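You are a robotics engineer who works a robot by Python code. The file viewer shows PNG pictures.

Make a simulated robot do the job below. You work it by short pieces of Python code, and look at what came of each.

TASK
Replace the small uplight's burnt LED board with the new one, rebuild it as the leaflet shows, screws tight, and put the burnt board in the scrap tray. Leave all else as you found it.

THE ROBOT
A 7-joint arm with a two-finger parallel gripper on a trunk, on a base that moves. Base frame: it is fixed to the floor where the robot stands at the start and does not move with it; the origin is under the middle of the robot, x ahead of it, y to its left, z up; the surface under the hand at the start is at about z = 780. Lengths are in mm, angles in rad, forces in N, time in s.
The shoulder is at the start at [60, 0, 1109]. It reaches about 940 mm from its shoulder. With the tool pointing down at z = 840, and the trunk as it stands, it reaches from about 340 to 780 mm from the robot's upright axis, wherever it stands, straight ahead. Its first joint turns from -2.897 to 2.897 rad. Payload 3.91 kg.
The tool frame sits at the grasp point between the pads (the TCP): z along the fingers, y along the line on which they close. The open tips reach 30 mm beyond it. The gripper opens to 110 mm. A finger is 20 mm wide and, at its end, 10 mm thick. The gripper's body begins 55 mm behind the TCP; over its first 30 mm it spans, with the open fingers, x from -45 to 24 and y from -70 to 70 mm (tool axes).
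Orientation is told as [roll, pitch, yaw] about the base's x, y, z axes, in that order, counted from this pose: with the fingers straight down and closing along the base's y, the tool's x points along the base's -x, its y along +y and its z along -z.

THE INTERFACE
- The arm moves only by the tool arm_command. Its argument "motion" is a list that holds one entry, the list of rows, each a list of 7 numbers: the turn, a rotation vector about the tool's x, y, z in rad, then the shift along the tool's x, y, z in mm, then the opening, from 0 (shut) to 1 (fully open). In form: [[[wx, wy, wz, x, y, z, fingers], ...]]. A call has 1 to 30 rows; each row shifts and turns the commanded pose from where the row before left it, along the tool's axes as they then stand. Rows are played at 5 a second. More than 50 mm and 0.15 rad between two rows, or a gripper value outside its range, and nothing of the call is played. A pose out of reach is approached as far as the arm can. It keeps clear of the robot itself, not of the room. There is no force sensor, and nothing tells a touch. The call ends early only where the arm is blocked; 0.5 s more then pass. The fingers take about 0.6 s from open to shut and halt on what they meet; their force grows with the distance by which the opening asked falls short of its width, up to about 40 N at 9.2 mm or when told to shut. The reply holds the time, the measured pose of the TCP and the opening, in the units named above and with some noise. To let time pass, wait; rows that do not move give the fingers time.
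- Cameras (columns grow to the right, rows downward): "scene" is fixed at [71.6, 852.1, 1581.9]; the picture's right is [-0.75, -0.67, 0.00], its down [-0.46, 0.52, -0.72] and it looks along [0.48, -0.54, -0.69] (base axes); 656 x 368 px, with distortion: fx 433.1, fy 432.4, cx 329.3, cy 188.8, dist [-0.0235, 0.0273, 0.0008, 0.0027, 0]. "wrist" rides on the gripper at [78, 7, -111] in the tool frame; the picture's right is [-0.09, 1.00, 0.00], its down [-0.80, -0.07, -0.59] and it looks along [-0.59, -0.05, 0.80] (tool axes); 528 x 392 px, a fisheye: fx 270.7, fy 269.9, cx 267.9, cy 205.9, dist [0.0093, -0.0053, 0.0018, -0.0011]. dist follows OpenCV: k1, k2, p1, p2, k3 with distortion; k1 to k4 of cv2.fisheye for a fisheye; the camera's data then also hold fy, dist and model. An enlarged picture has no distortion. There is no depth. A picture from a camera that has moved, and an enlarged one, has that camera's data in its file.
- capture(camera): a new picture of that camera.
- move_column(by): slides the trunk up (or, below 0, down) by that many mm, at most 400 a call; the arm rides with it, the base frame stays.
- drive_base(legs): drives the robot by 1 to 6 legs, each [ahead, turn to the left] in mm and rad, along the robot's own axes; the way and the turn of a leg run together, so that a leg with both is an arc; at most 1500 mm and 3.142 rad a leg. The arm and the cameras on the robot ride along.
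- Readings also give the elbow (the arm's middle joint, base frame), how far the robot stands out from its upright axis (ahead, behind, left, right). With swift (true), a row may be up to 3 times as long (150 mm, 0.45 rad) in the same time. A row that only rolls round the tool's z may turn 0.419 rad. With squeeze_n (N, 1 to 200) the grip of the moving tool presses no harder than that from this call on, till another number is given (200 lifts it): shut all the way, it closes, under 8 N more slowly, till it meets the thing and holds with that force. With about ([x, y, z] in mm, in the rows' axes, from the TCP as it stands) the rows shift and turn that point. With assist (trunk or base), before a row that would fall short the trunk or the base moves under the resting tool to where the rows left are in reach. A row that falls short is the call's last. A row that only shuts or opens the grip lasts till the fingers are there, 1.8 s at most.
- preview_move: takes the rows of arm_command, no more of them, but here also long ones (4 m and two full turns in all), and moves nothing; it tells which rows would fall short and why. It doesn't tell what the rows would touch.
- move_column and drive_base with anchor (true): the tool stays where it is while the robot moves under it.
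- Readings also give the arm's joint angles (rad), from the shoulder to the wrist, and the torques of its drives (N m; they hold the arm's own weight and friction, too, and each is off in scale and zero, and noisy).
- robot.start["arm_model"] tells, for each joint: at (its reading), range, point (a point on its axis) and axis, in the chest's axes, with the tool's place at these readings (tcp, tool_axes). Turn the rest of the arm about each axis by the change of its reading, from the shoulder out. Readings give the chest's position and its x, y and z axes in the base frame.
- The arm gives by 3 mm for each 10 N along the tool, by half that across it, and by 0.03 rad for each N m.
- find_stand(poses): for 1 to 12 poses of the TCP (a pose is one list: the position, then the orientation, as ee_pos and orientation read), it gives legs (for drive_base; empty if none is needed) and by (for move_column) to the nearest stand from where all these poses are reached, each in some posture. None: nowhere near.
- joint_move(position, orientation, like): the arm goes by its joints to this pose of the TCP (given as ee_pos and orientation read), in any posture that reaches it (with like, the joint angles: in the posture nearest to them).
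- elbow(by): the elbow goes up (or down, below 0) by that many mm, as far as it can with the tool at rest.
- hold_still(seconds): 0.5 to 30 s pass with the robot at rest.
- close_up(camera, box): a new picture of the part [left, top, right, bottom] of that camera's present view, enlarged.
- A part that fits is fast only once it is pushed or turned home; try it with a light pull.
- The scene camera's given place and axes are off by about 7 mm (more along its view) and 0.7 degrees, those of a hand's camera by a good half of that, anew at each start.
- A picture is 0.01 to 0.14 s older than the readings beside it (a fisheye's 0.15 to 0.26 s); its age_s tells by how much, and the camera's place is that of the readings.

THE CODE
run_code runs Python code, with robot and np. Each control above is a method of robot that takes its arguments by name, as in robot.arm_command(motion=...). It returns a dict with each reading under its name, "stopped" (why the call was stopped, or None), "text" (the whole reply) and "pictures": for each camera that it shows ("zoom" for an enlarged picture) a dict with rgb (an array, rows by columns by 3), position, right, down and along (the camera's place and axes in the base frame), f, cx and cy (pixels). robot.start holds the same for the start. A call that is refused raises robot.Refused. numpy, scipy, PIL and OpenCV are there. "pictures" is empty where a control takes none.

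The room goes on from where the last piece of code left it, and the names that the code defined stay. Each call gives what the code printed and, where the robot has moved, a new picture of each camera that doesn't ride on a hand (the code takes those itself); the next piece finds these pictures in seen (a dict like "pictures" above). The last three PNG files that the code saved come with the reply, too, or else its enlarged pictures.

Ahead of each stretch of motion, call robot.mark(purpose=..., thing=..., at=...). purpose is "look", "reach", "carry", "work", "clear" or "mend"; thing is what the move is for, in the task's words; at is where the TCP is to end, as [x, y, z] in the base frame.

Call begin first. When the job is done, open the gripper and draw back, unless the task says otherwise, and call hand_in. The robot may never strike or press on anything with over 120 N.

Request:
begin()

```text
The code runs in /workdir/runs/start0.
clock: 0.0
ee_pos: [426.3, -208.5, 1094.2]
orientation: [0.0, 0.0, 0.001]
opening: 109.9
joint angles: [0.419, 0.209, -0.11, 1.99, 0.028, 0.946, -0.543]
joint torques: [-0.18, -13.11, -0.11, -6.46, -0.08, 0.0, 0.07]
elbow: [164.7, -51.6, 1473.0]
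trunk travel left (down, up): [-554.0, 56.0]
robot x, y, heading: [0.4, 3.0, 0.001]
stands out: [484.0, 250.0, 258.0, 278.0]
chest position: [0.2, -1.4, 1110.3]
chest axes: [[1.0, 0.0, 0.0], [0.0, 1.0, 0.0], [0.0, 0.0, 1.0]]
at 0 s; pictures: scene
```

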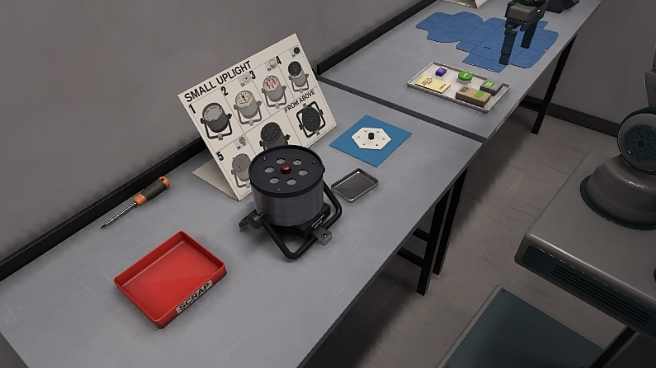

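```python
import numpy as np, cv2, json
from PIL import Image
print({k:(v if k not in('pictures',) else None) for k,v in robot.start.items()})
p=robot.start['pictures']['scene']
print({k:v for k,v in p.items() if k!='rgb'})
r=robot.close_up(camera='scene',box=[170,25,350,205])
z=r['pictures']['zoom']; print(z['rgb'].shape,{k:v for k,v in z.items() if k!='rgb'})
Image.fromarray(z['rgb']).save('a.png')
r=robot.close_up(camera='scene',box=[230,135,360,265])
Image.fromarray(r['pictures']['zoom']['rgb']).save('b.png')
r=robot.capture(camera='wrist')
print({k:v for k,v in r['pictures']['wrist'].items() if k!='rgb'})
Image.fromarray(r['pictures']['wrist']['rgb']).save('c.png')
```

```text
{'stopped': None, 'text': 'clock: 0.0\nee_pos: [426.3, -208.5, 1094.2]\norientation: [0.0, 0.0, 0.001]\nopening: 109.9\njoint angles: [0.419, 0.209, -0.11, 1.99, 0.028, 0.946, -0.543]\njoint torques: [-0.18, -13.11, -0.11, -6.46, -0.08, 0.0, 0.07]\nelbow: [164.7, -51.6, 1473.0]\ntrunk travel left (down, up): [-554.0, 56.0]\nrobot x, y, heading: [0.4, 3.0, 0.001]\nstands out: [484.0, 250.0, 258.0, 278.0]\nchest position: [0.2, -1.4, 1110.3]\nchest axes: [[1.0, 0.0, 0.0], [0.0, 1.0, 0.0], [0.0, 0.0, 1.0]]', 'clock': 0.0, 'ee_pos': [426.3, -208.5, 1094.2], 'orientation': [0.0, 0.0, 0.001], 'opening': 109.9, 'joint angles': [0.419, 0.209, -0.11, 1.99, 0.028, 0.946, -0.543], 'joint torques': [-0.18, -13.11, -0.11, -6.46, -0.08, 0.0, 0.07], 'elbow': [164.7, -51.6, 1473.0], 'trunk travel left (down, up)': [-554.0, 56.0], 'robot x, y, heading': [0.4, 3.0, 0.001], 'stands out': [484.0, 250.0, 258.0, 278.0], 'chest position': [0.2, -1.4, 1110.3], 'chest axes': [[1.0, 0.0, 0.0], [0.0, 1.0, 0.0], [0.0, 0.0, 1.0]], 'pictures': None, 'arm_model': {'at': [0.41905, 0.20874, -0.10926, 1.9888, 0.02775, 0.94544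, -0.5421], 'range': [[-2.86234, 2.86234], [-1.46608, 2.05949], [-2.56563, 2.56563], [0.03491, 2.56563], [-2.86234, 2.86234], [-2.00713, 2.00713], [-3.00197, 3.00197]], 'point': [[60.0, 0.0, -159.9], [60.0, 0.0, 0.1], [81.5, -9.6, 111.6], [163.8, -50.8, 364.0], [261.1, -108.1, 329.1], [426.3, -207.7, 189.8], [426.4, -207.7, 119.8]], 'axis': [[0.0, 0.0, -1.0], [0.4068, 0.9135, 0.0], [0.1893, -0.0843, 0.9783], [0.5018, 0.8647, -0.0226], [0.6945, -0.4183, -0.5854], [0.516, 0.8566, 0.0], [0.0001, -0.0001, -1.0]], 'slides': [False, False, False, False, False, False, False], 'tcp': [426.4, -207.7, -15.2], 'tool_axes': [[-1.0, -0.0001, -0.0001], [-0.0001, 1.0, -0.0001], [0.0001, -0.0001, -1.0]]}}
{'position': array([  71.6,  852.1, 1581.9]), 'right': array([-0.7451, -0.6669,  0.    ]), 'down': array([-0.4614,  0.5155, -0.7221]), 'along': array([ 0.4816, -0.538 , -0.6918]), 'f': 433.1, 'cx': 329.3, 'cy': 188.8, 'fy': 432.4, 'dist': array([-0.0235,  0.0273,  0.0008,  0.0027,  0.    ]), 'model': 'radial', 'age_s': 0.09}
(373, 656, 3) {'position': array([  71.6,  852.1, 1581.9]), 'right': array([-0.7451, -0.6669,  0.    ]), 'down': array([-0.4614,  0.5155, -0.7221]), 'along': array([ 0.4816, -0.538 , -0.6918]), 'f': 889.6, 'cx': 471.8, 'cy': 339.6, 'age_s': 0.09}
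{'position': array([ 348.9, -201.5, 1206.7]), 'right': array([ 9.000e-02,  9.959e-01, -3.000e-04]), 'down': array([ 0.8015, -0.0723,  0.5937]), 'along': array([ 0.5912, -0.0536, -0.8047]), 'f': 270.7, 'cx': 267.9, 'cy': 205.9, 'fy': 269.9, 'dist': array([ 0.0093, -0.0053,  0.0018, -0.0011]), 'model': 'fisheye', 'age_s': 0.197}
at 0 s; pictures: a.png, b.png, c.png
```

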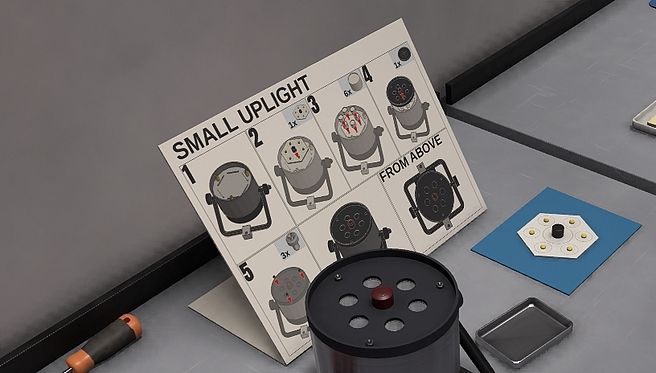

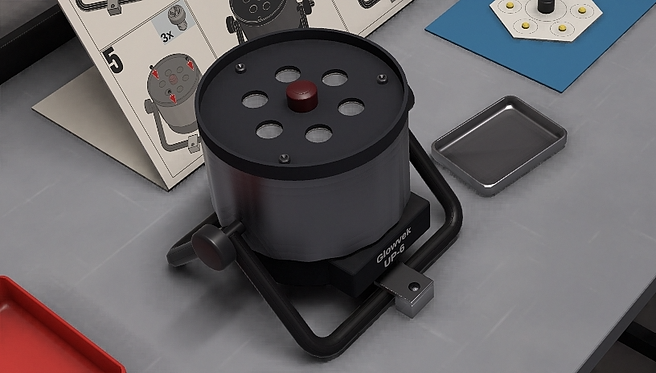

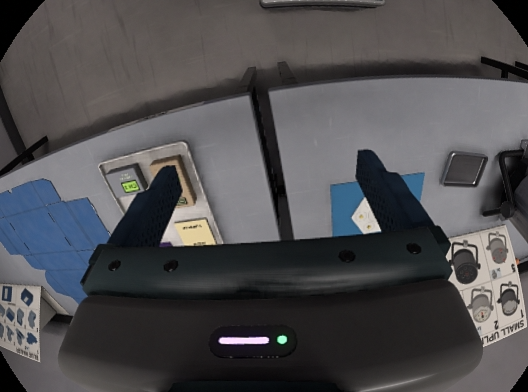

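```python
def cu(cam,box,name=None,scale=None):
    r=robot.close_up(camera=cam,box=box)
    z=r['pictures']['zoom']
    if name:
        im=Image.fromarray(z['rgb'])
        if scale: im=im.resize((int(im.width*scale),int(im.height*scale)),Image.LANCZOS)
        im.save(name)
    return z
z1=cu('scene',[180,75,290,137],'a.png',2)
z2=cu('scene',[230,38,340,100],'b.png',2)
z3=cu('scene',[200,130,310,192],'c.png',2)
```

```text
at 0 s; pictures: a.png, b.png, c.png
```

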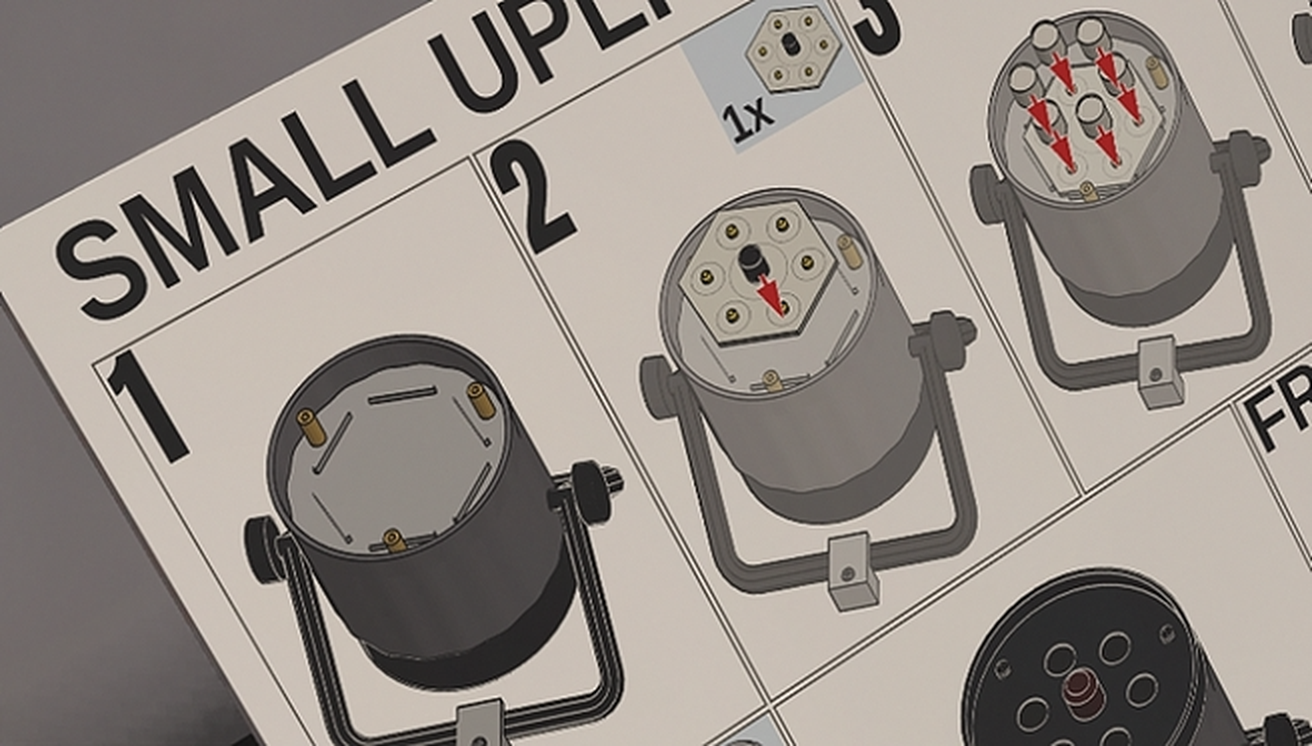

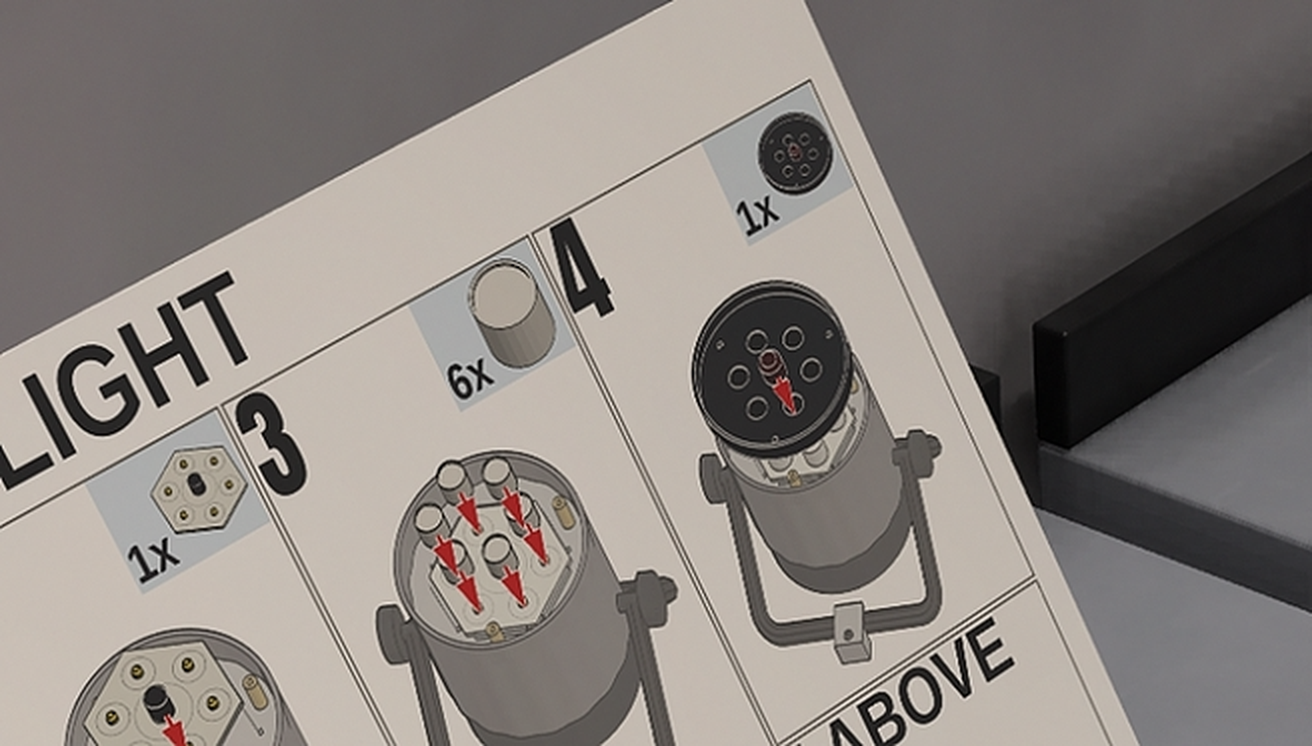

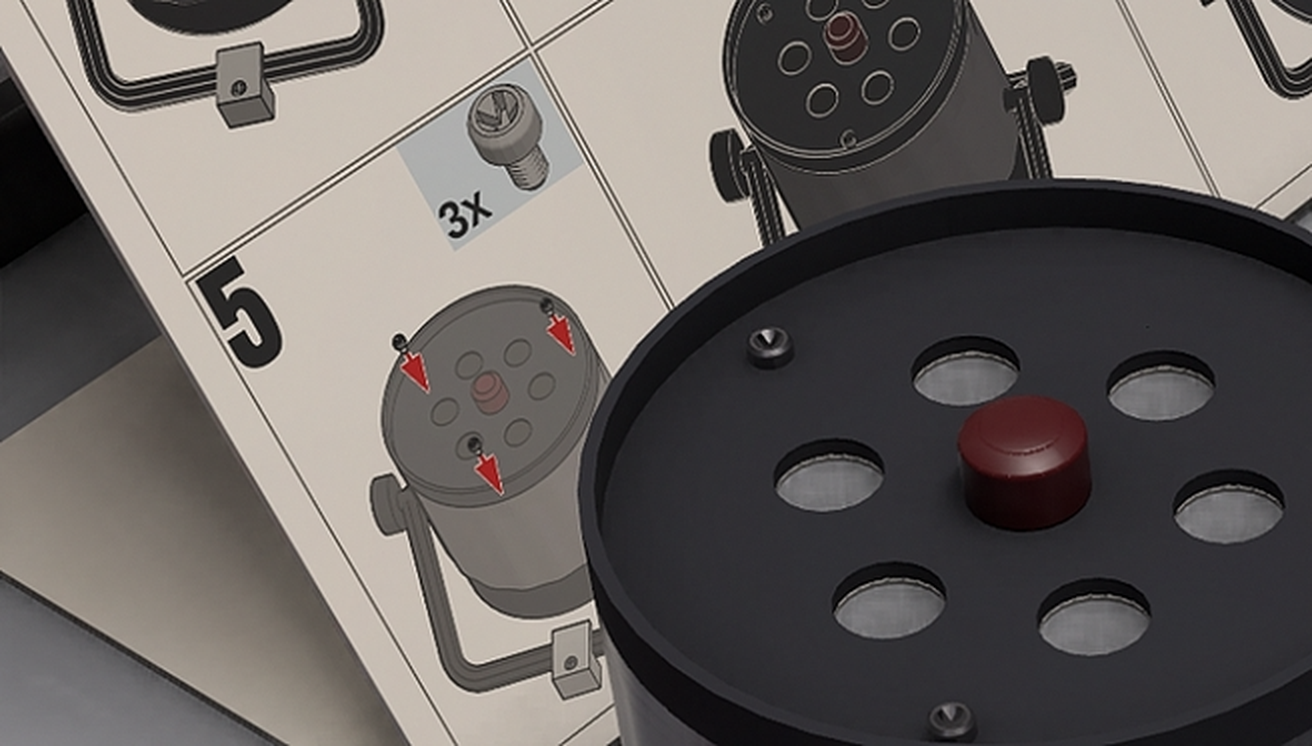

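```python
z1=cu('scene',[85,170,185,235],'a.png',2)
z2=cu('scene',[320,110,420,170],'b.png',2)
z3=cu('scene',[240,140,340,200],'c.png',2)
```

```text
at 0 s; pictures: a.png, b.png, c.png
```

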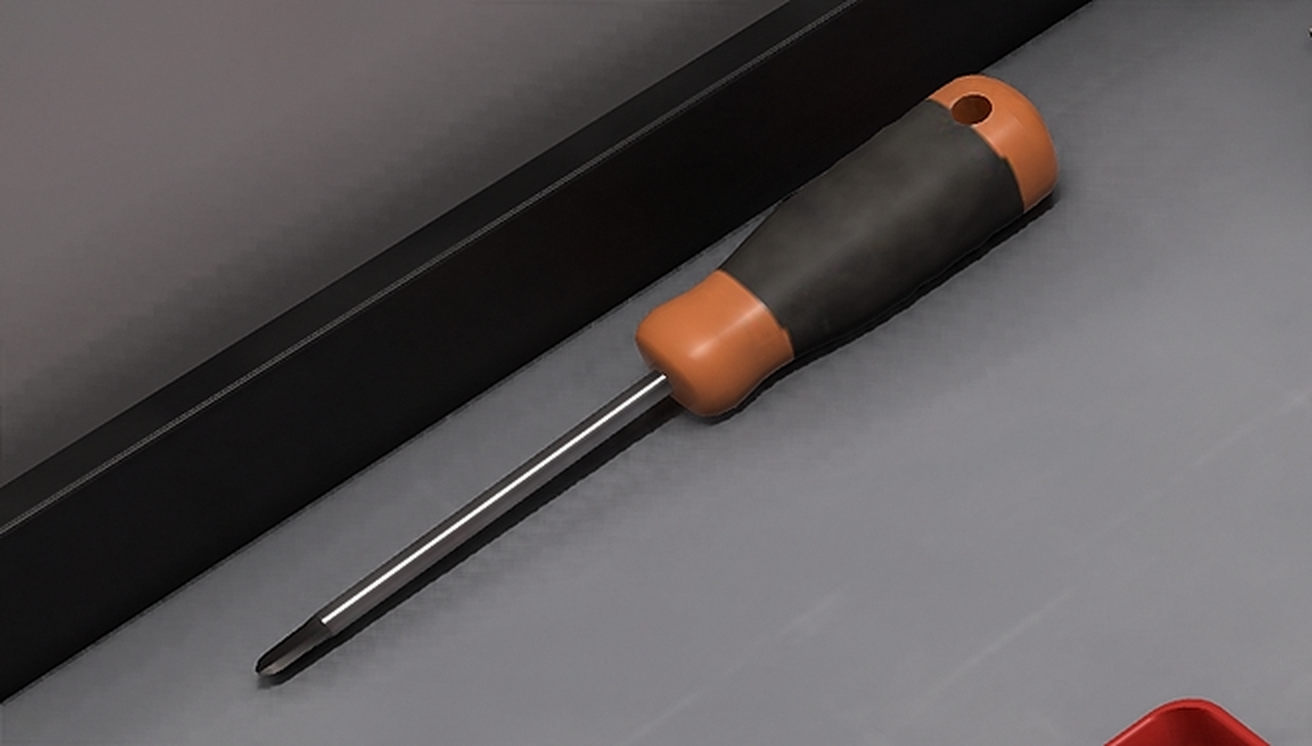

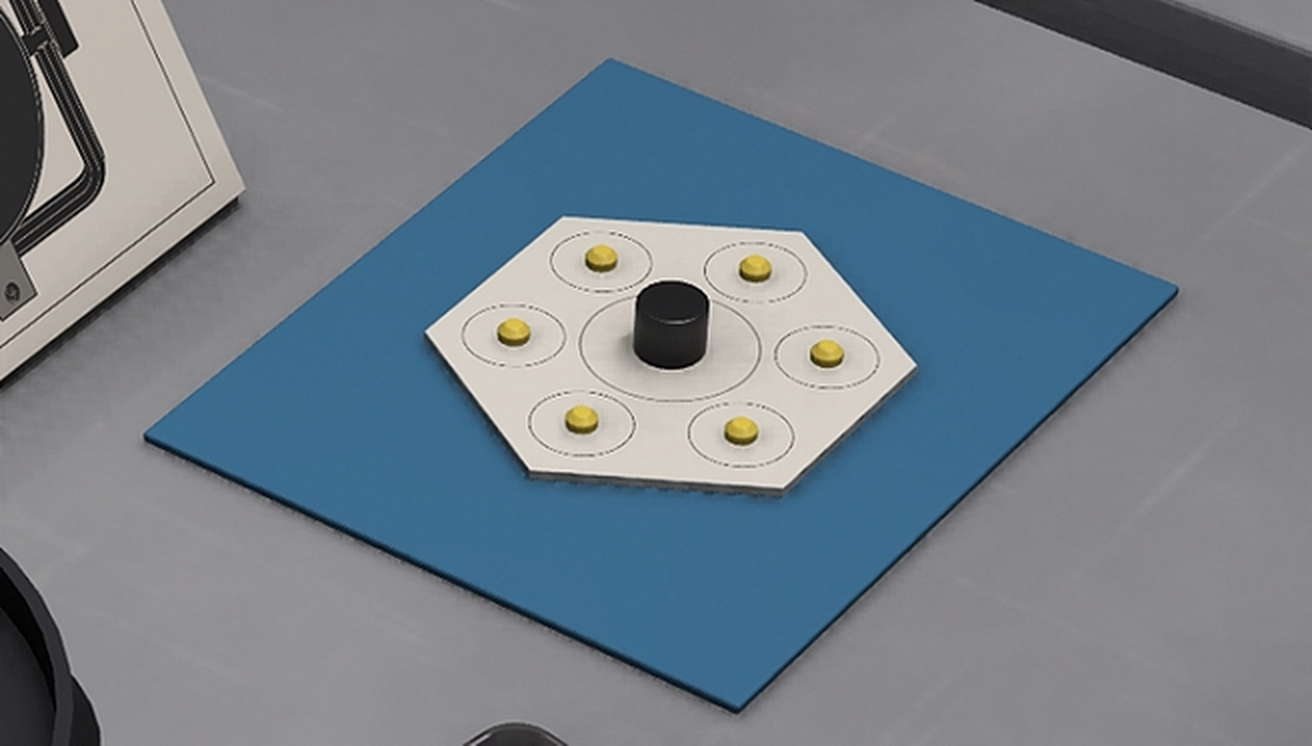

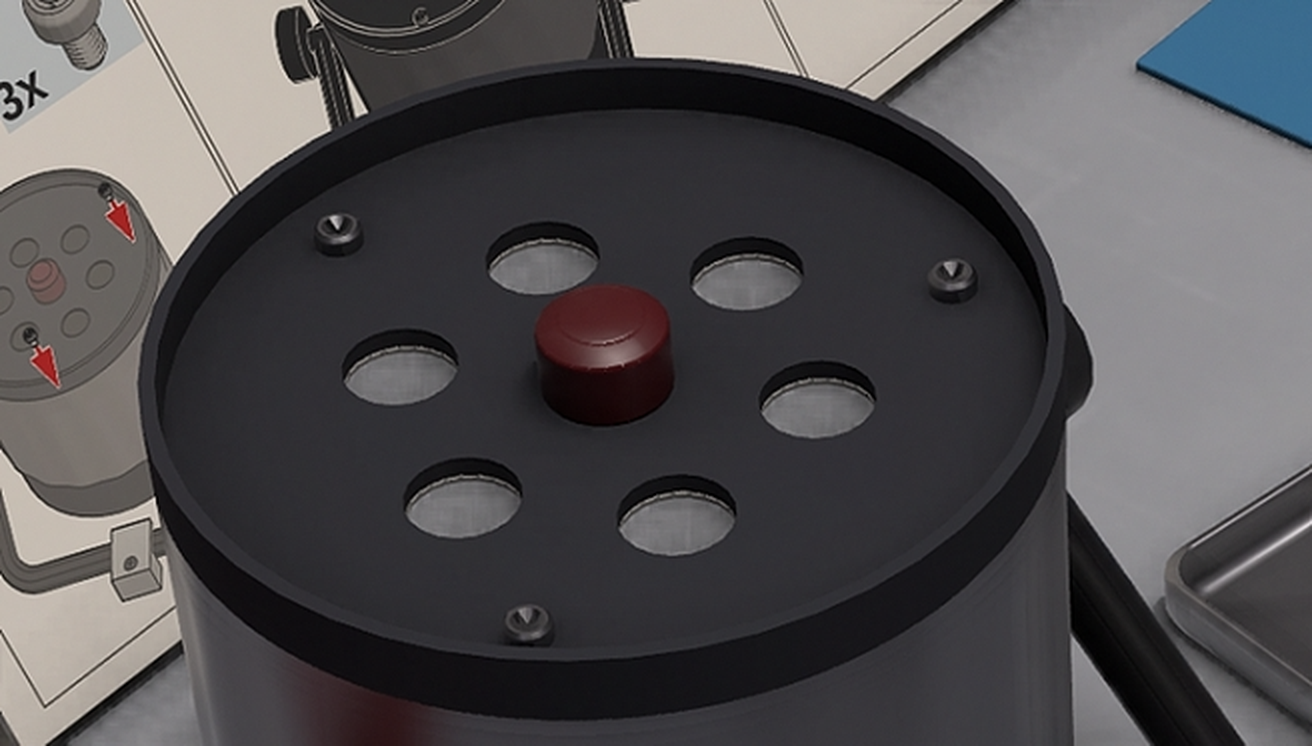

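```python
def ray(p,u,v):
    u=float(u);v=float(v)
    f=p['f'];fy=p.get('fy',f)
    if p.get('model')=='fisheye':
        K=np.array([[f,0,p['cx']],[0,fy,p['cy']],[0,0,1]])
        x,y=cv2.fisheye.undistortPoints(np.array([[[u,v]]]),K,np.array(p['dist']))[0,0]
    elif p.get('model')=='radial':
        K=np.array([[f,0,p['cx']],[0,fy,p['cy']],[0,0,1]])
        x,y=cv2.undistortPoints(np.array([[[u,v]]]),K,np.array(p['dist']))[0,0]
    else:
        x=(u-p['cx'])/f;y=(v-p['cy'])/fy
    d=x*np.array(p['right'])+y*np.array(p['down'])+np.array(p['along'])
    return np.array(p['position'],float),d/np.linalg.norm(d)
def onz(p,u,v,z):
    o,d=ray(p,u,v); return o+d*(z-o[2])/d[2]
def proj(p,X):
    X=np.atleast_2d(np.array(X,float))-p['position']
    M=np.array([p['right'],p['down'],p['along']])
    c=X@np.linalg.inv(M)
    f=p['f'];fy=p.get('fy',f)
    x=c[:,0]/c[:,2];y=c[:,1]/c[:,2]
    if p.get('model')=='fisheye':
        r=np.hypot(c[:,0],c[:,1]);th=np.arctan2(r,c[:,2]);k=p['dist']
        td=th*(1+k[0]*th**2+k[1]*th**4+k[2]*th**6+k[3]*th**8)
        x=c[:,0]/r*td;y=c[:,1]/r*td
    elif p.get('model')=='radial':
        k=p['dist'];r2=x*x+y*y;g=1+k[0]*r2+k[1]*r2**2
        x,y=x*g+2*k[2]*x*y+k[3]*(r2+2*x*x),y*g+k[2]*(r2+2*y*y)+2*k[3]*x*y
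    return np.stack([f*x+p['cx'],fy*y+p['cy']],1)
np.set_printoptions(precision=2,suppress=True,linewidth=150)
S=robot.start['pictures']['scene']
for z in (z1,z2,z3): print({k:v for k,v in z.items() if k in('f','cx','cy')},z['rgb'].shape)
def h(u,v): return (u+.5)/2-.5,(v+.5)/2-.5
print('sd tip',onz(z1,*h(260,670),785),'handle front',onz(z1,*h(665,378),793),'butt',onz(z1,*h(1020,120),795))
for n,uv in dict(m1=(610,59),m2=(1179,289),m3=(738,710),m4=(145,436)).items(): print(n,onz(z2,*h(*uv),782))
for uv in [(563,216),(802,232),(917,366),(784,488),(530,470),(425,331)]: print('hex',onz(z2,*h(*uv),785))
for uv in [(600,259),(755,268),(827,353),(741,430),(581,419),(513,331)]: print('led',onz(z2,*h(*uv),787))
for n,uv in dict(scrap1=(181,233),s2=(227,268),s3=(161,326),s4=(114,280),tr1=(358,168),tr2=(378,182),tr3=(351,202),tr4=(331,187)).items(): print(n,onz(S,*uv,790))
for n,uv in dict(edge1=(484,141),edge2=(300,366),back1=(0,282),back2=(318,78),leafbl=(238,200),leafbr=(337,124),leafback=(193,173),clamp=(324,240),clamp2=(245,226)).items(): print(n,onz(S,*uv,780))
for zz in (880,900,920,940):
    print(zz,[onz(z3,*h(*uv),zz) for uv in [(339,228),(953,273),(528,618),(605,390)]])
```

```text
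{'f': 2461.9, 'cx': 1441.1, 'cy': 108.4} (373, 656, 3)
{'f': 2682.4, 'cx': 76.1, 'cy': 489.6} (373, 656, 3)
{'f': 2682.4, 'cx': 572.2, 'cy': 303.5} (373, 656, 3)
sd tip [950.35 709.81 785.  ] handle front [956.19 608.6  793.  ] butt [968.91 508.44 795.  ]
m1 [ 772.05 -110.41  782.  ]
m2 [ 603.86 -125.61  782.  ]
m3 [588.4   75.17 782.  ]
m4 [756.18  90.13 782.  ]
hex [734.95 -44.08 785.  ]
hex [685.93 -78.8  785.  ]
hex [631.78 -53.09 785.  ]
hex [627.24   6.66 785.  ]
hex [676.49  41.54 785.  ]
hex [730.19  16.05 785.  ]
led [715.04 -33.76 787.  ]
led [683.99 -56.5  787.  ]
led [649.8  -40.41 787.  ]
led [646.95  -2.17 787.  ]
led [678.21  20.07 787.  ]
led [712.47   3.76 787.  ]
scrap1 [785.86 587.85 790.  ]
s2 [622.56 578.14 790.  ]
s3 [609.36 755.53 790.  ]
s4 [781.32 763.76 790.  ]
tr1 [619.29 120.57 790.  ]
tr2 [543.09 129.31 790.  ]
tr3 [548.85 235.66 790.  ]
tr4 [624.14 228.09 790.  ]
edge1 [ 421.  -240.1  780. ]
edge2 [349.79 624.45 780.  ]
back1 [973.27 933.27 780.  ]
back2 [1053.01 -181.77  780.  ]
leafbl [779.39 419.08 780.  ]
leafbr [810.41  -9.77 780.  ]
leafback [956.57 434.94 780.  ]
clamp [521.5  368.51 780.  ]
clamp2 [696.14 465.58 780.  ]
880 [array([757.56, 332.53, 880.  ]), array([654.39, 259.25, 880.  ]), array([645.07, 386.03, 880.  ]), array([681.08, 331.09, 880.  ])]
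900 [array([738.01, 347.33, 900.  ]), array([637.78, 276.15, 900.  ]), array([628.73, 399.31, 900.  ]), array([663.72, 345.93, 900.  ])]
920 [array([718.47, 362.14, 920.  ]), array([621.18, 293.04, 920.  ]), array([612.39, 412.59, 920.  ]), array([646.35, 360.78, 920.  ])]
940 [array([698.92, 376.94, 940.  ]), array([604.57, 309.93, 940.  ]), array([596.05, 425.87, 940.  ]), array([628.98, 375.63, 940.  ])]
at 0 s; pictures: none, as the robot has not moved
```

```python
za=cu('scene',[330,130,656,368],'a.png',2)
zb=cu('wrist',[150,0,528,200],'b.png',2)
zc=cu('scene',[440,0,600,90],'c.png',2)
for z in (100,200,250,300,350,400): print(z,onz(S,497,287,z))
for z in (800,850,900,950): print(z,onz(S,527,236,z),onz(S,640,132,z))
print(onz(S,421,293,0),onz(S,437,273,0))
```

```text
100 [ 224.53 -323.63  100.  ]
200 [ 214.21 -244.29  200.  ]
250 [ 209.05 -204.62  250.  ]
300 [ 203.89 -164.95  300.  ]
350 [ 198.73 -125.28  350.  ]
400 [193.57 -85.62 400.  ]
800 [164.1   54.41 800.  ] [  82.64 -568.77  800.  ]
850 [158.19 105.42 850.  ] [  81.93 -477.91  850.  ]
900 [152.27 156.43 900.  ] [  81.22 -387.05  900.  ]
950 [146.36 207.44 950.  ] [  80.52 -296.19  950.  ]
[ 460.26 -161.59    0.  ] [ 464.2  -294.49    0.  ]
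at 0 s; pictures: a.png, b.png, c.png
```

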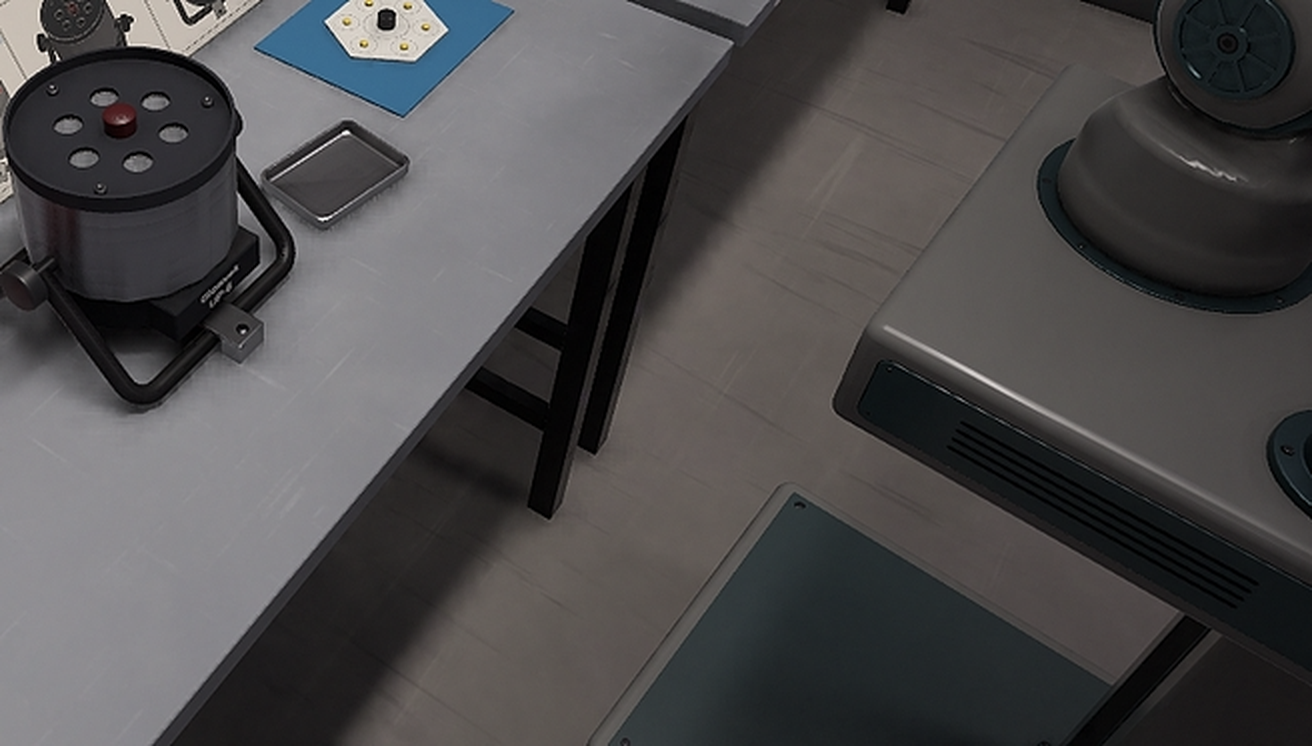

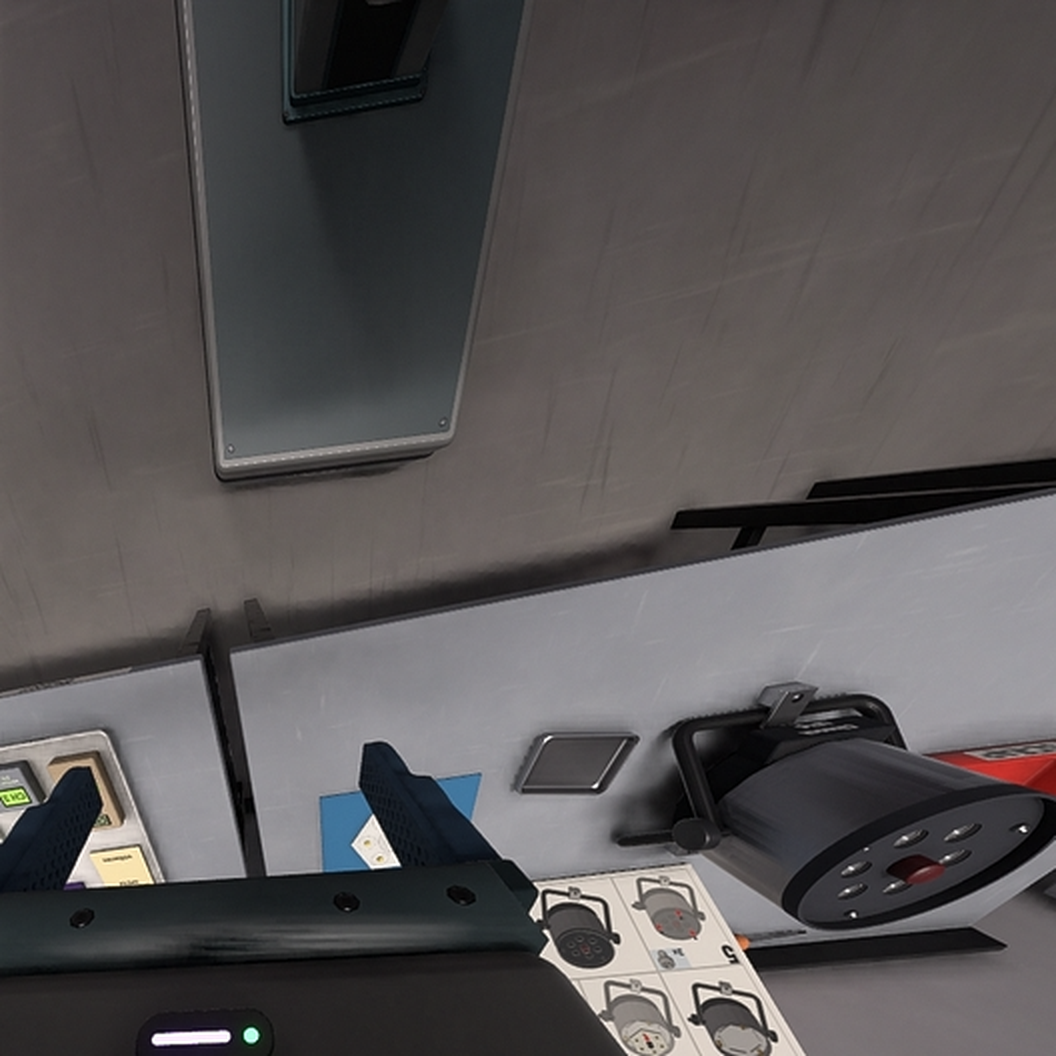

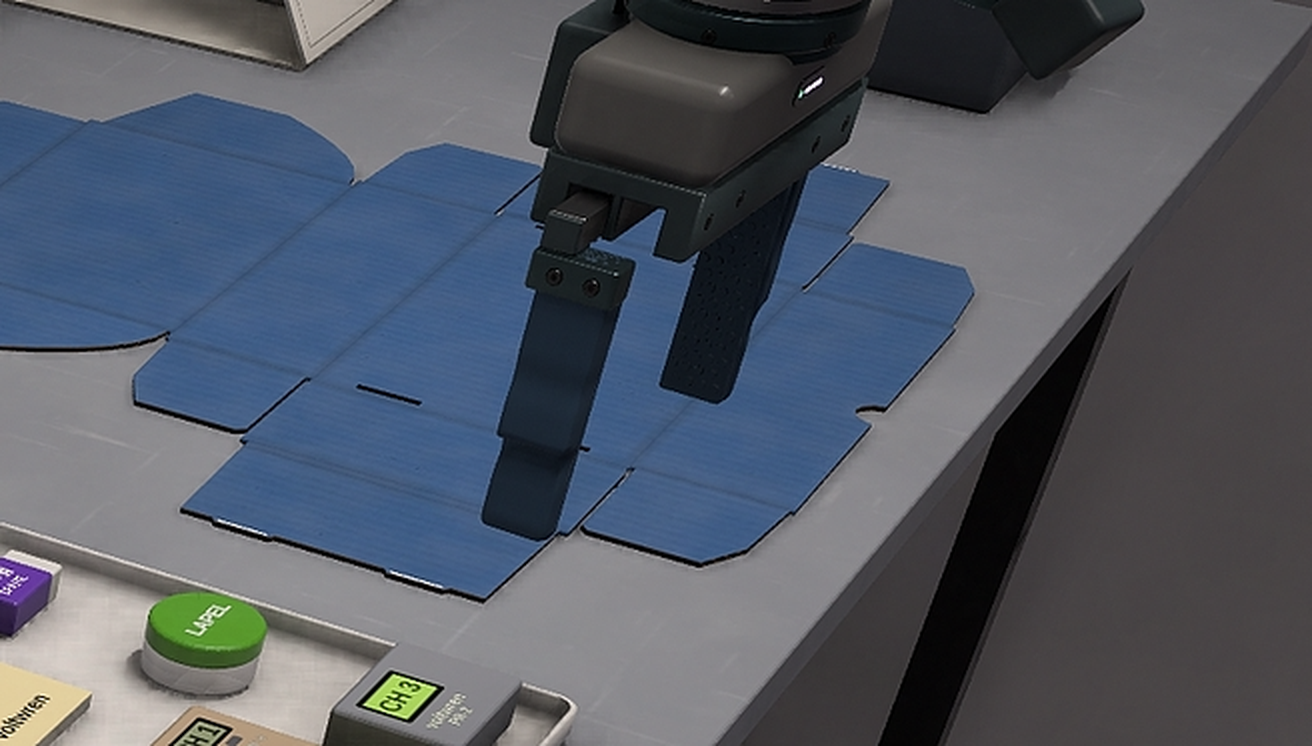

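```python
za=cu('scene',[100,80,300,215],'a.png',2)
zb=cu('scene',[490,0,600,70],'b.png',2)
zc=cu('scene',[270,25,380,135],'c.png',2)
```

```text
at 0 s; pictures: a.png, b.png, c.png
```

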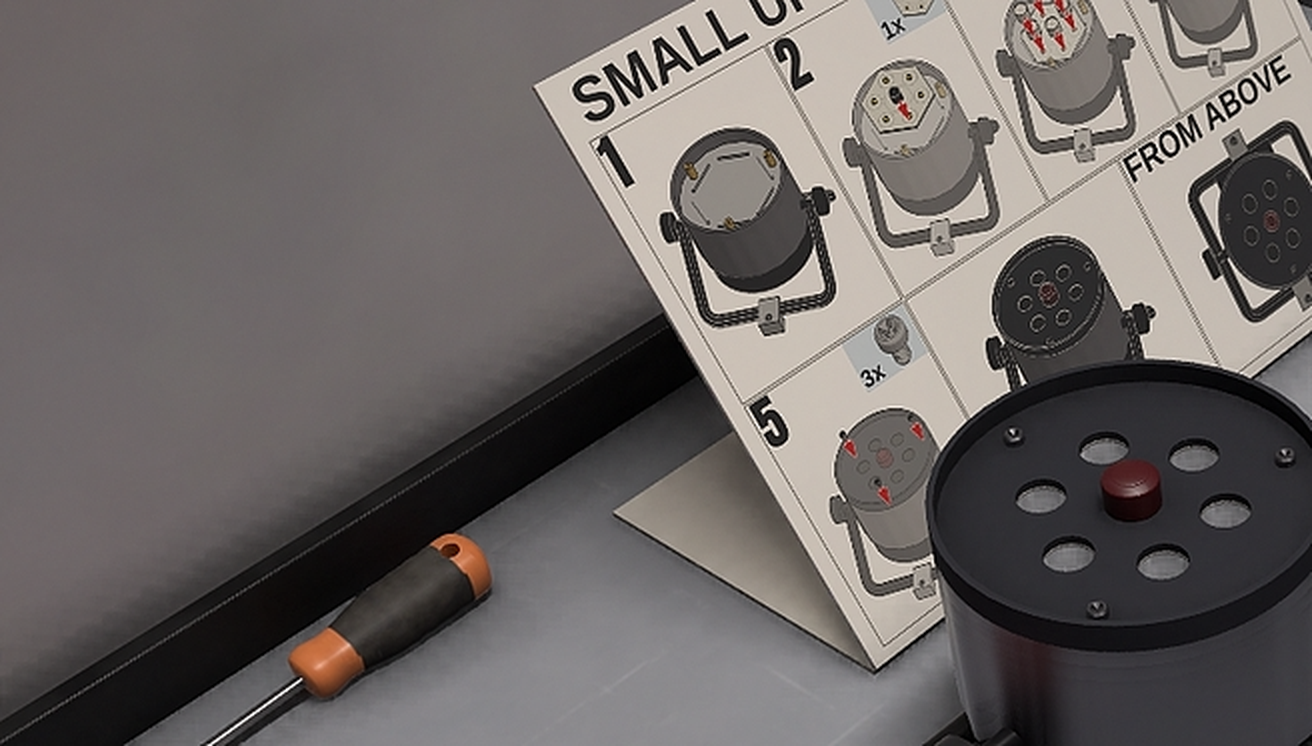

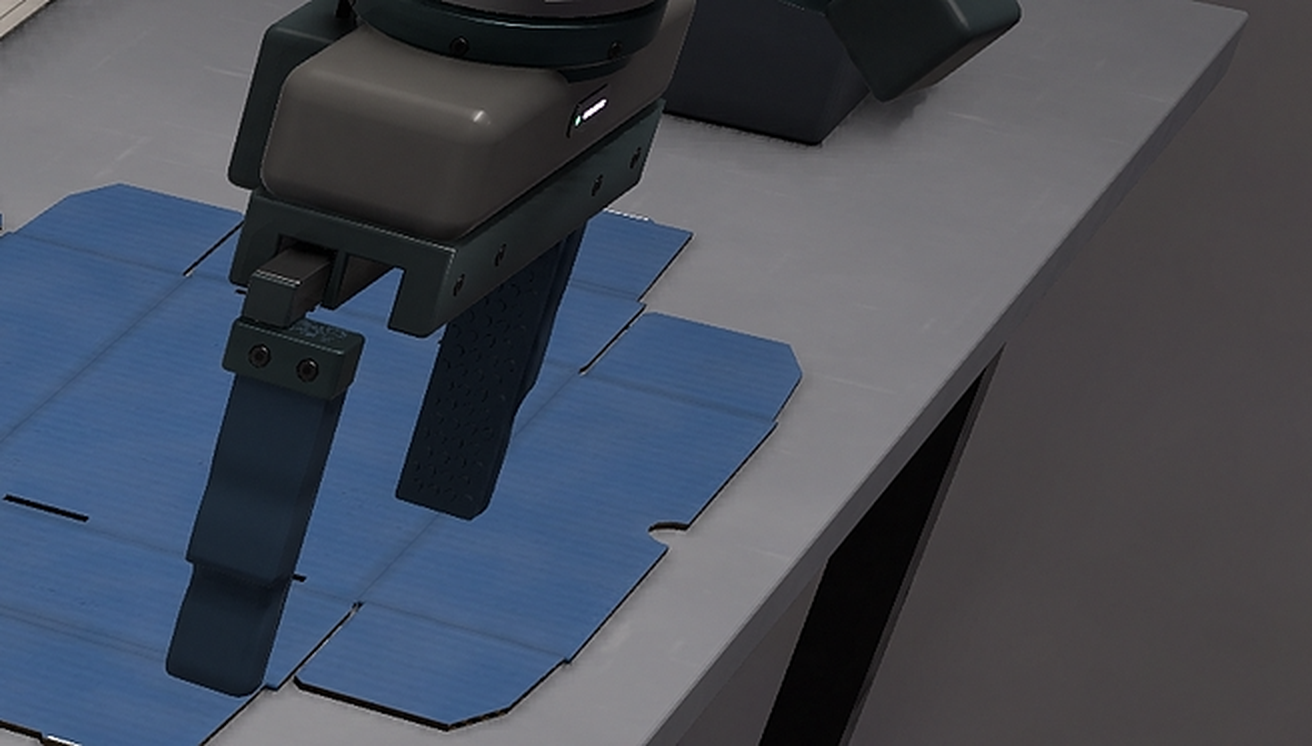

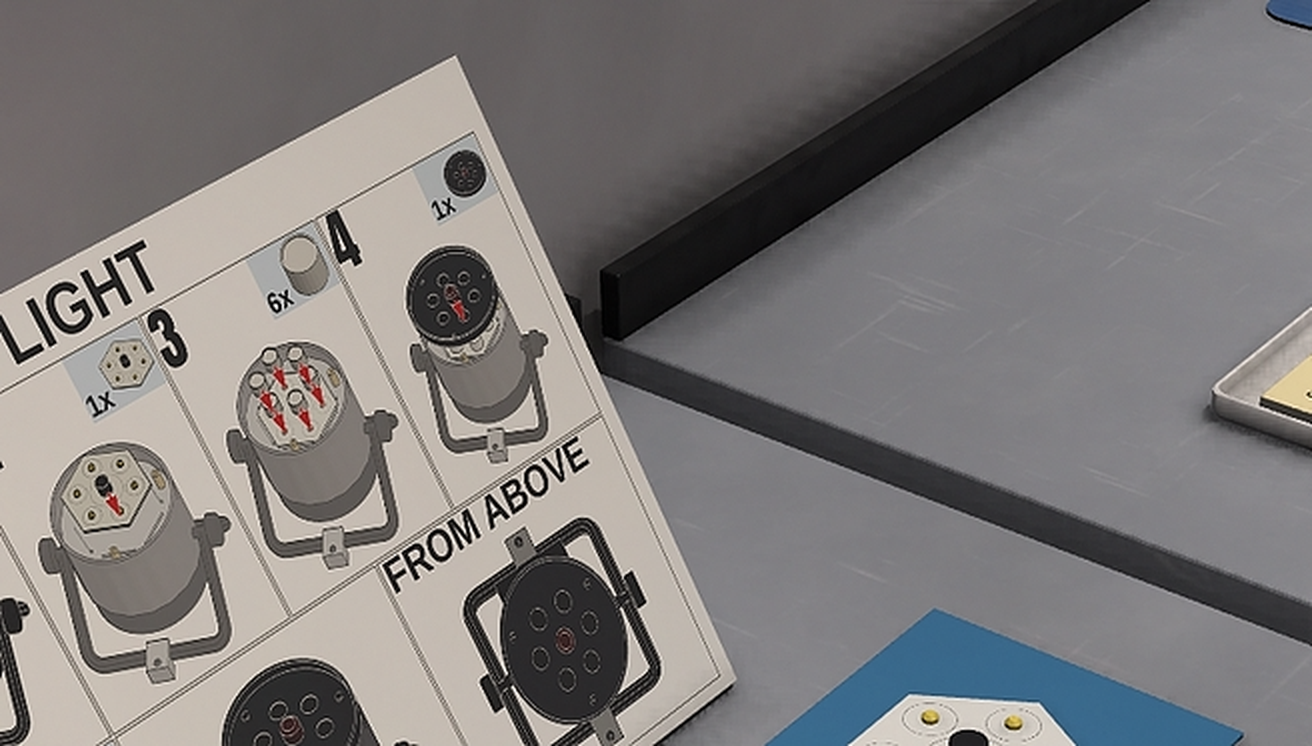

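```python
bl=onz(za,*h(874,668),782); bb=onz(za,*h(613,513),782); br=onz(zc,*h(736,680),782)
print(bl,bb,br,np.linalg.norm(br-bl))
e=(br-bl)/np.linalg.norm(br-bl)
for zz,uv,b in ((za,(535,85),bl),(zc,(456,55),br)):
    o,d=ray(zz,*h(*uv)); t=((b-o)@e)/(d@e); print('top',o+d*t)
print('rail foot',onz(za,*h(130,742),780),onz(za,*h(697,375),780))
print('rail top',onz(za,*h(0,722),825),onz(za,*h(662,320),825))
print('rail n',onz(zc,*h(619,338),780),onz(zc,*h(603,335),780),[onz(zc,*h(619,275),z) for z in (820,830,840)])
w1=cu('wrist',[420,130,528,260],'a.png',2)
w2=cu('wrist',[240,60,440,230],'b.png',2)
s1=cu('scene',[400,100,510,170],'c.png',2)
```

```text
[773.83 420.39 782.  ] [958.78 437.53 782.  ] [805.27  -2.17 782.  ] 423.7258378682973
top [ 926.27  431.73 1041.53]
top [ 959.38    9.3  1041.76]
rail foot [993.62 678.74 780.  ] [1021.64  339.33  780.  ]
rail top [995.68 720.59 825.  ] [1020.25  352.07  825.  ]
rail n [1066.35 -203.36  780.  ] [1075.15 -199.91  780.  ] [array([1062.83, -200.51,  820.  ]), array([1049.82, -186.7 ,  830.  ]), array([1036.81, -172.88,  840.  ])]
at 0 s; pictures: a.png, b.png, c.png
```

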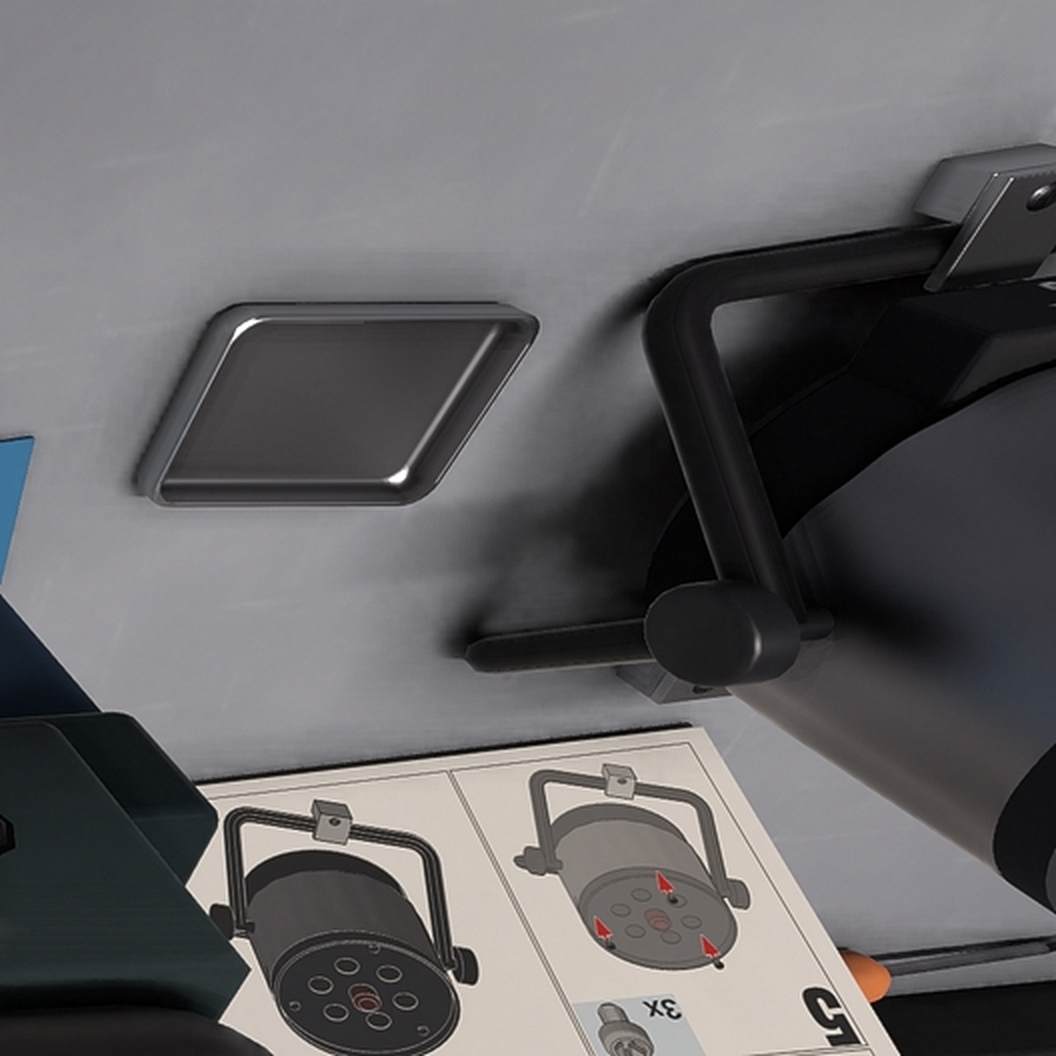

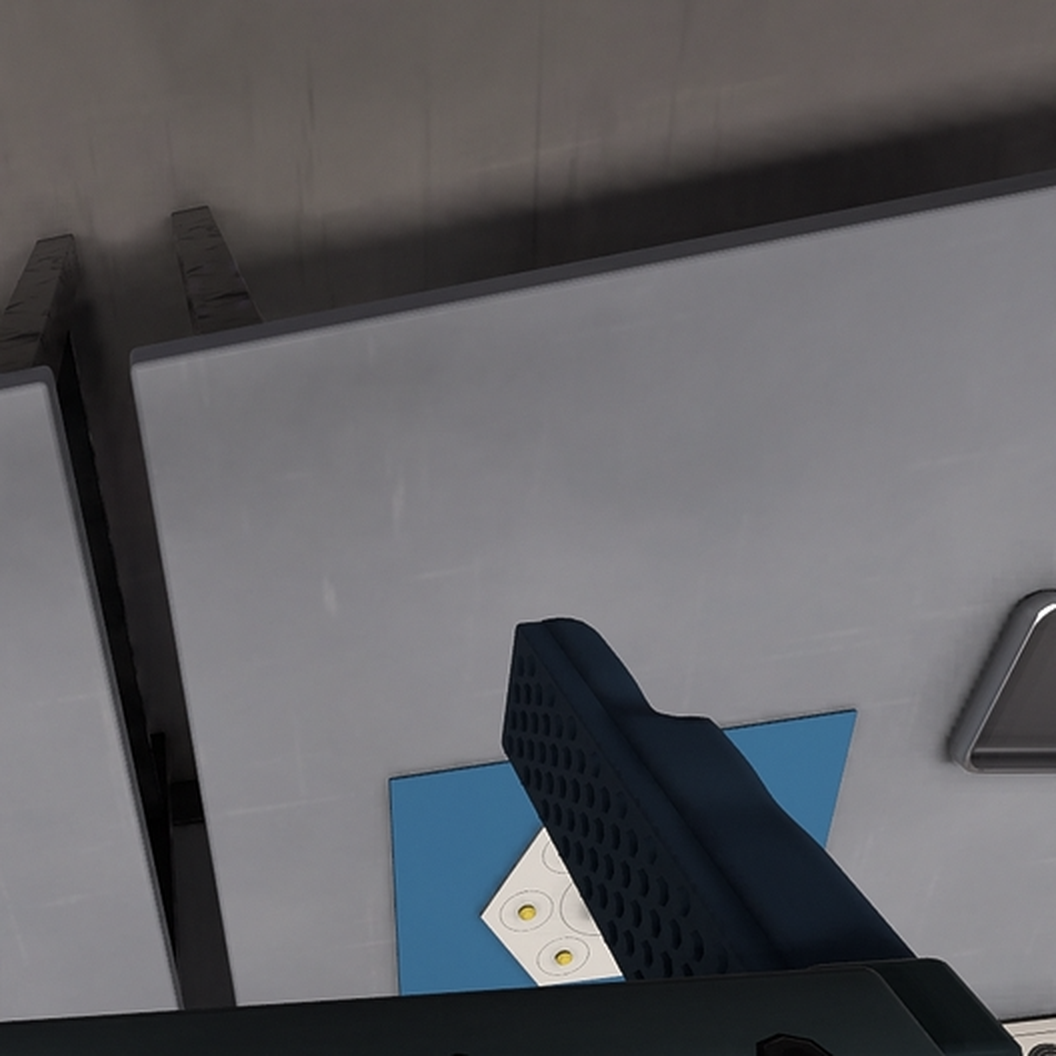

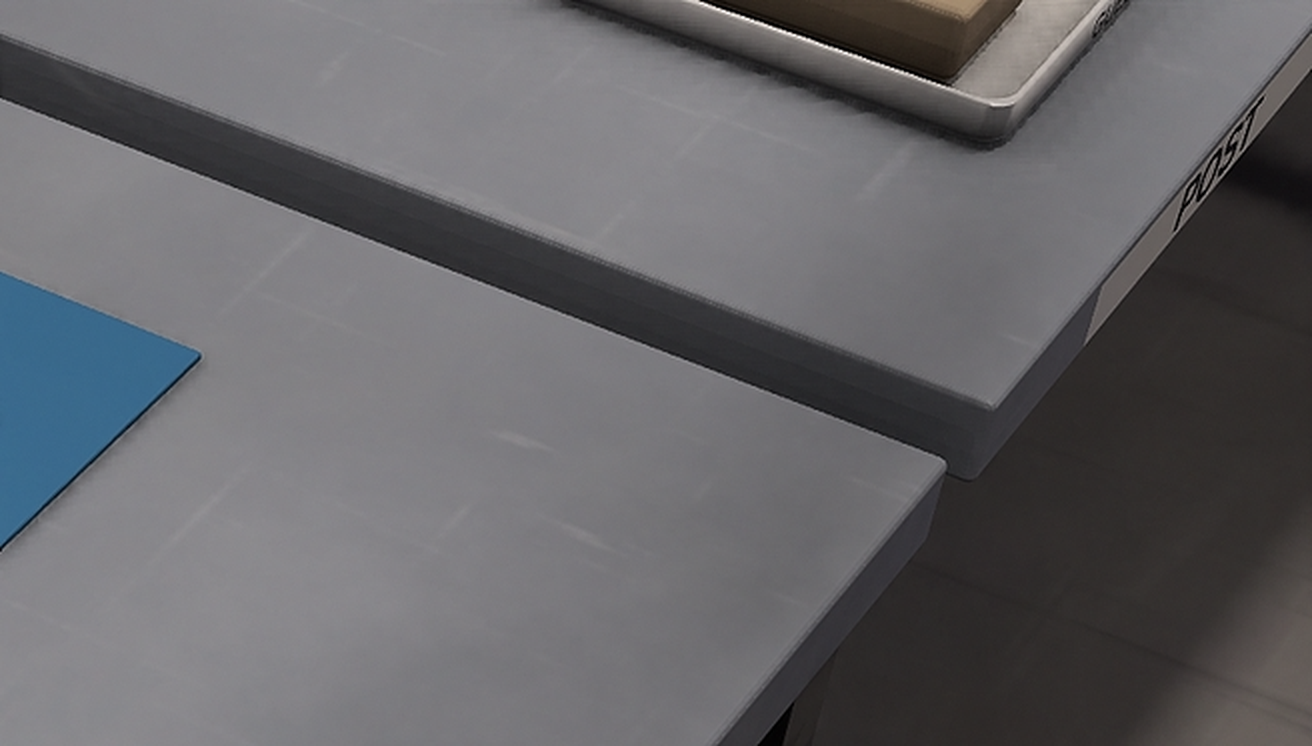

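```python
from scipy.spatial.transform import Rotation as Rot
def tri(*obs):
    A=np.zeros((3,3));b=np.zeros(3);rs=[]
    for p,uv in obs:
        o,d=ray(p,*uv);M=np.eye(3)-np.outer(d,d);A+=M;b+=M@o;rs.append((o,M))
    X=np.linalg.solve(A,b);return X,[round(float(np.linalg.norm(M@(X-o))),2) for o,M in rs]
print('matR',tri((z2,h(1179,289)),(w2,h(389,778))))
print('matL',tri((z2,h(738,710)),(w2,h(857,710))))
print('corner',tri((s1,h(946,462)),(w2,h(131,364))))
print('leaf',tri((za,h(874,668)),(w1,h(697,728))))
print('hex',tri((z2,h(802,232)),(w2,h(480,916))))
L=[]
for i in range(8):
    r=robot.capture(camera='wrist'); 
    if i==0: print(r.keys()); print(r['text'])
    L.append(r)
for r in L: print(r.get('clock'),r.get('ee_pos'),r.get('orientation'),r.get('joint angles'),r['pictures']['wrist']['position'],r['pictures']['wrist']['along'].tolist())
```

```text
matR (array([ 603.77, -112.83,  796.8 ]), [8.13, 8.13])
matL (array([591.5 ,  80.63, 791.58]), [7.8, 7.8])
corner (array([ 425.97, -210.15,  793.01]), [11.68, 11.68])
leaf (array([774.13, 422.21, 789.37]), [5.1, 5.1])
hex (array([683.42, -67.19, 799.56]), [6.91, 6.91])
dict_keys(['stopped', 'text', 'taken', 'pictures'])
taken
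None None None None [ 348.9 -201.5 1206.7] [0.5912, -0.0536, -0.8047]
None None None None [ 348.9 -201.5 1206.7] [0.5912, -0.0536, -0.8047]
None None None None [ 348.9 -201.5 1206.7] [0.5912, -0.0536, -0.8047]
None None None None [ 348.9 -201.5 1206.7] [0.5912, -0.0536, -0.8047]
None None None None [ 348.9 -201.5 1206.7] [0.5912, -0.0536, -0.8047]
None None None None [ 348.9 -201.5 1206.7] [0.5912, -0.0536, -0.8047]
None None None None [ 348.9 -201.5 1206.7] [0.5912, -0.0536, -0.8047]
None None None None [ 348.9 -201.5 1206.7] [0.5912, -0.0536, -0.8047]
at 0 s; pictures: none, as the robot has not moved
```

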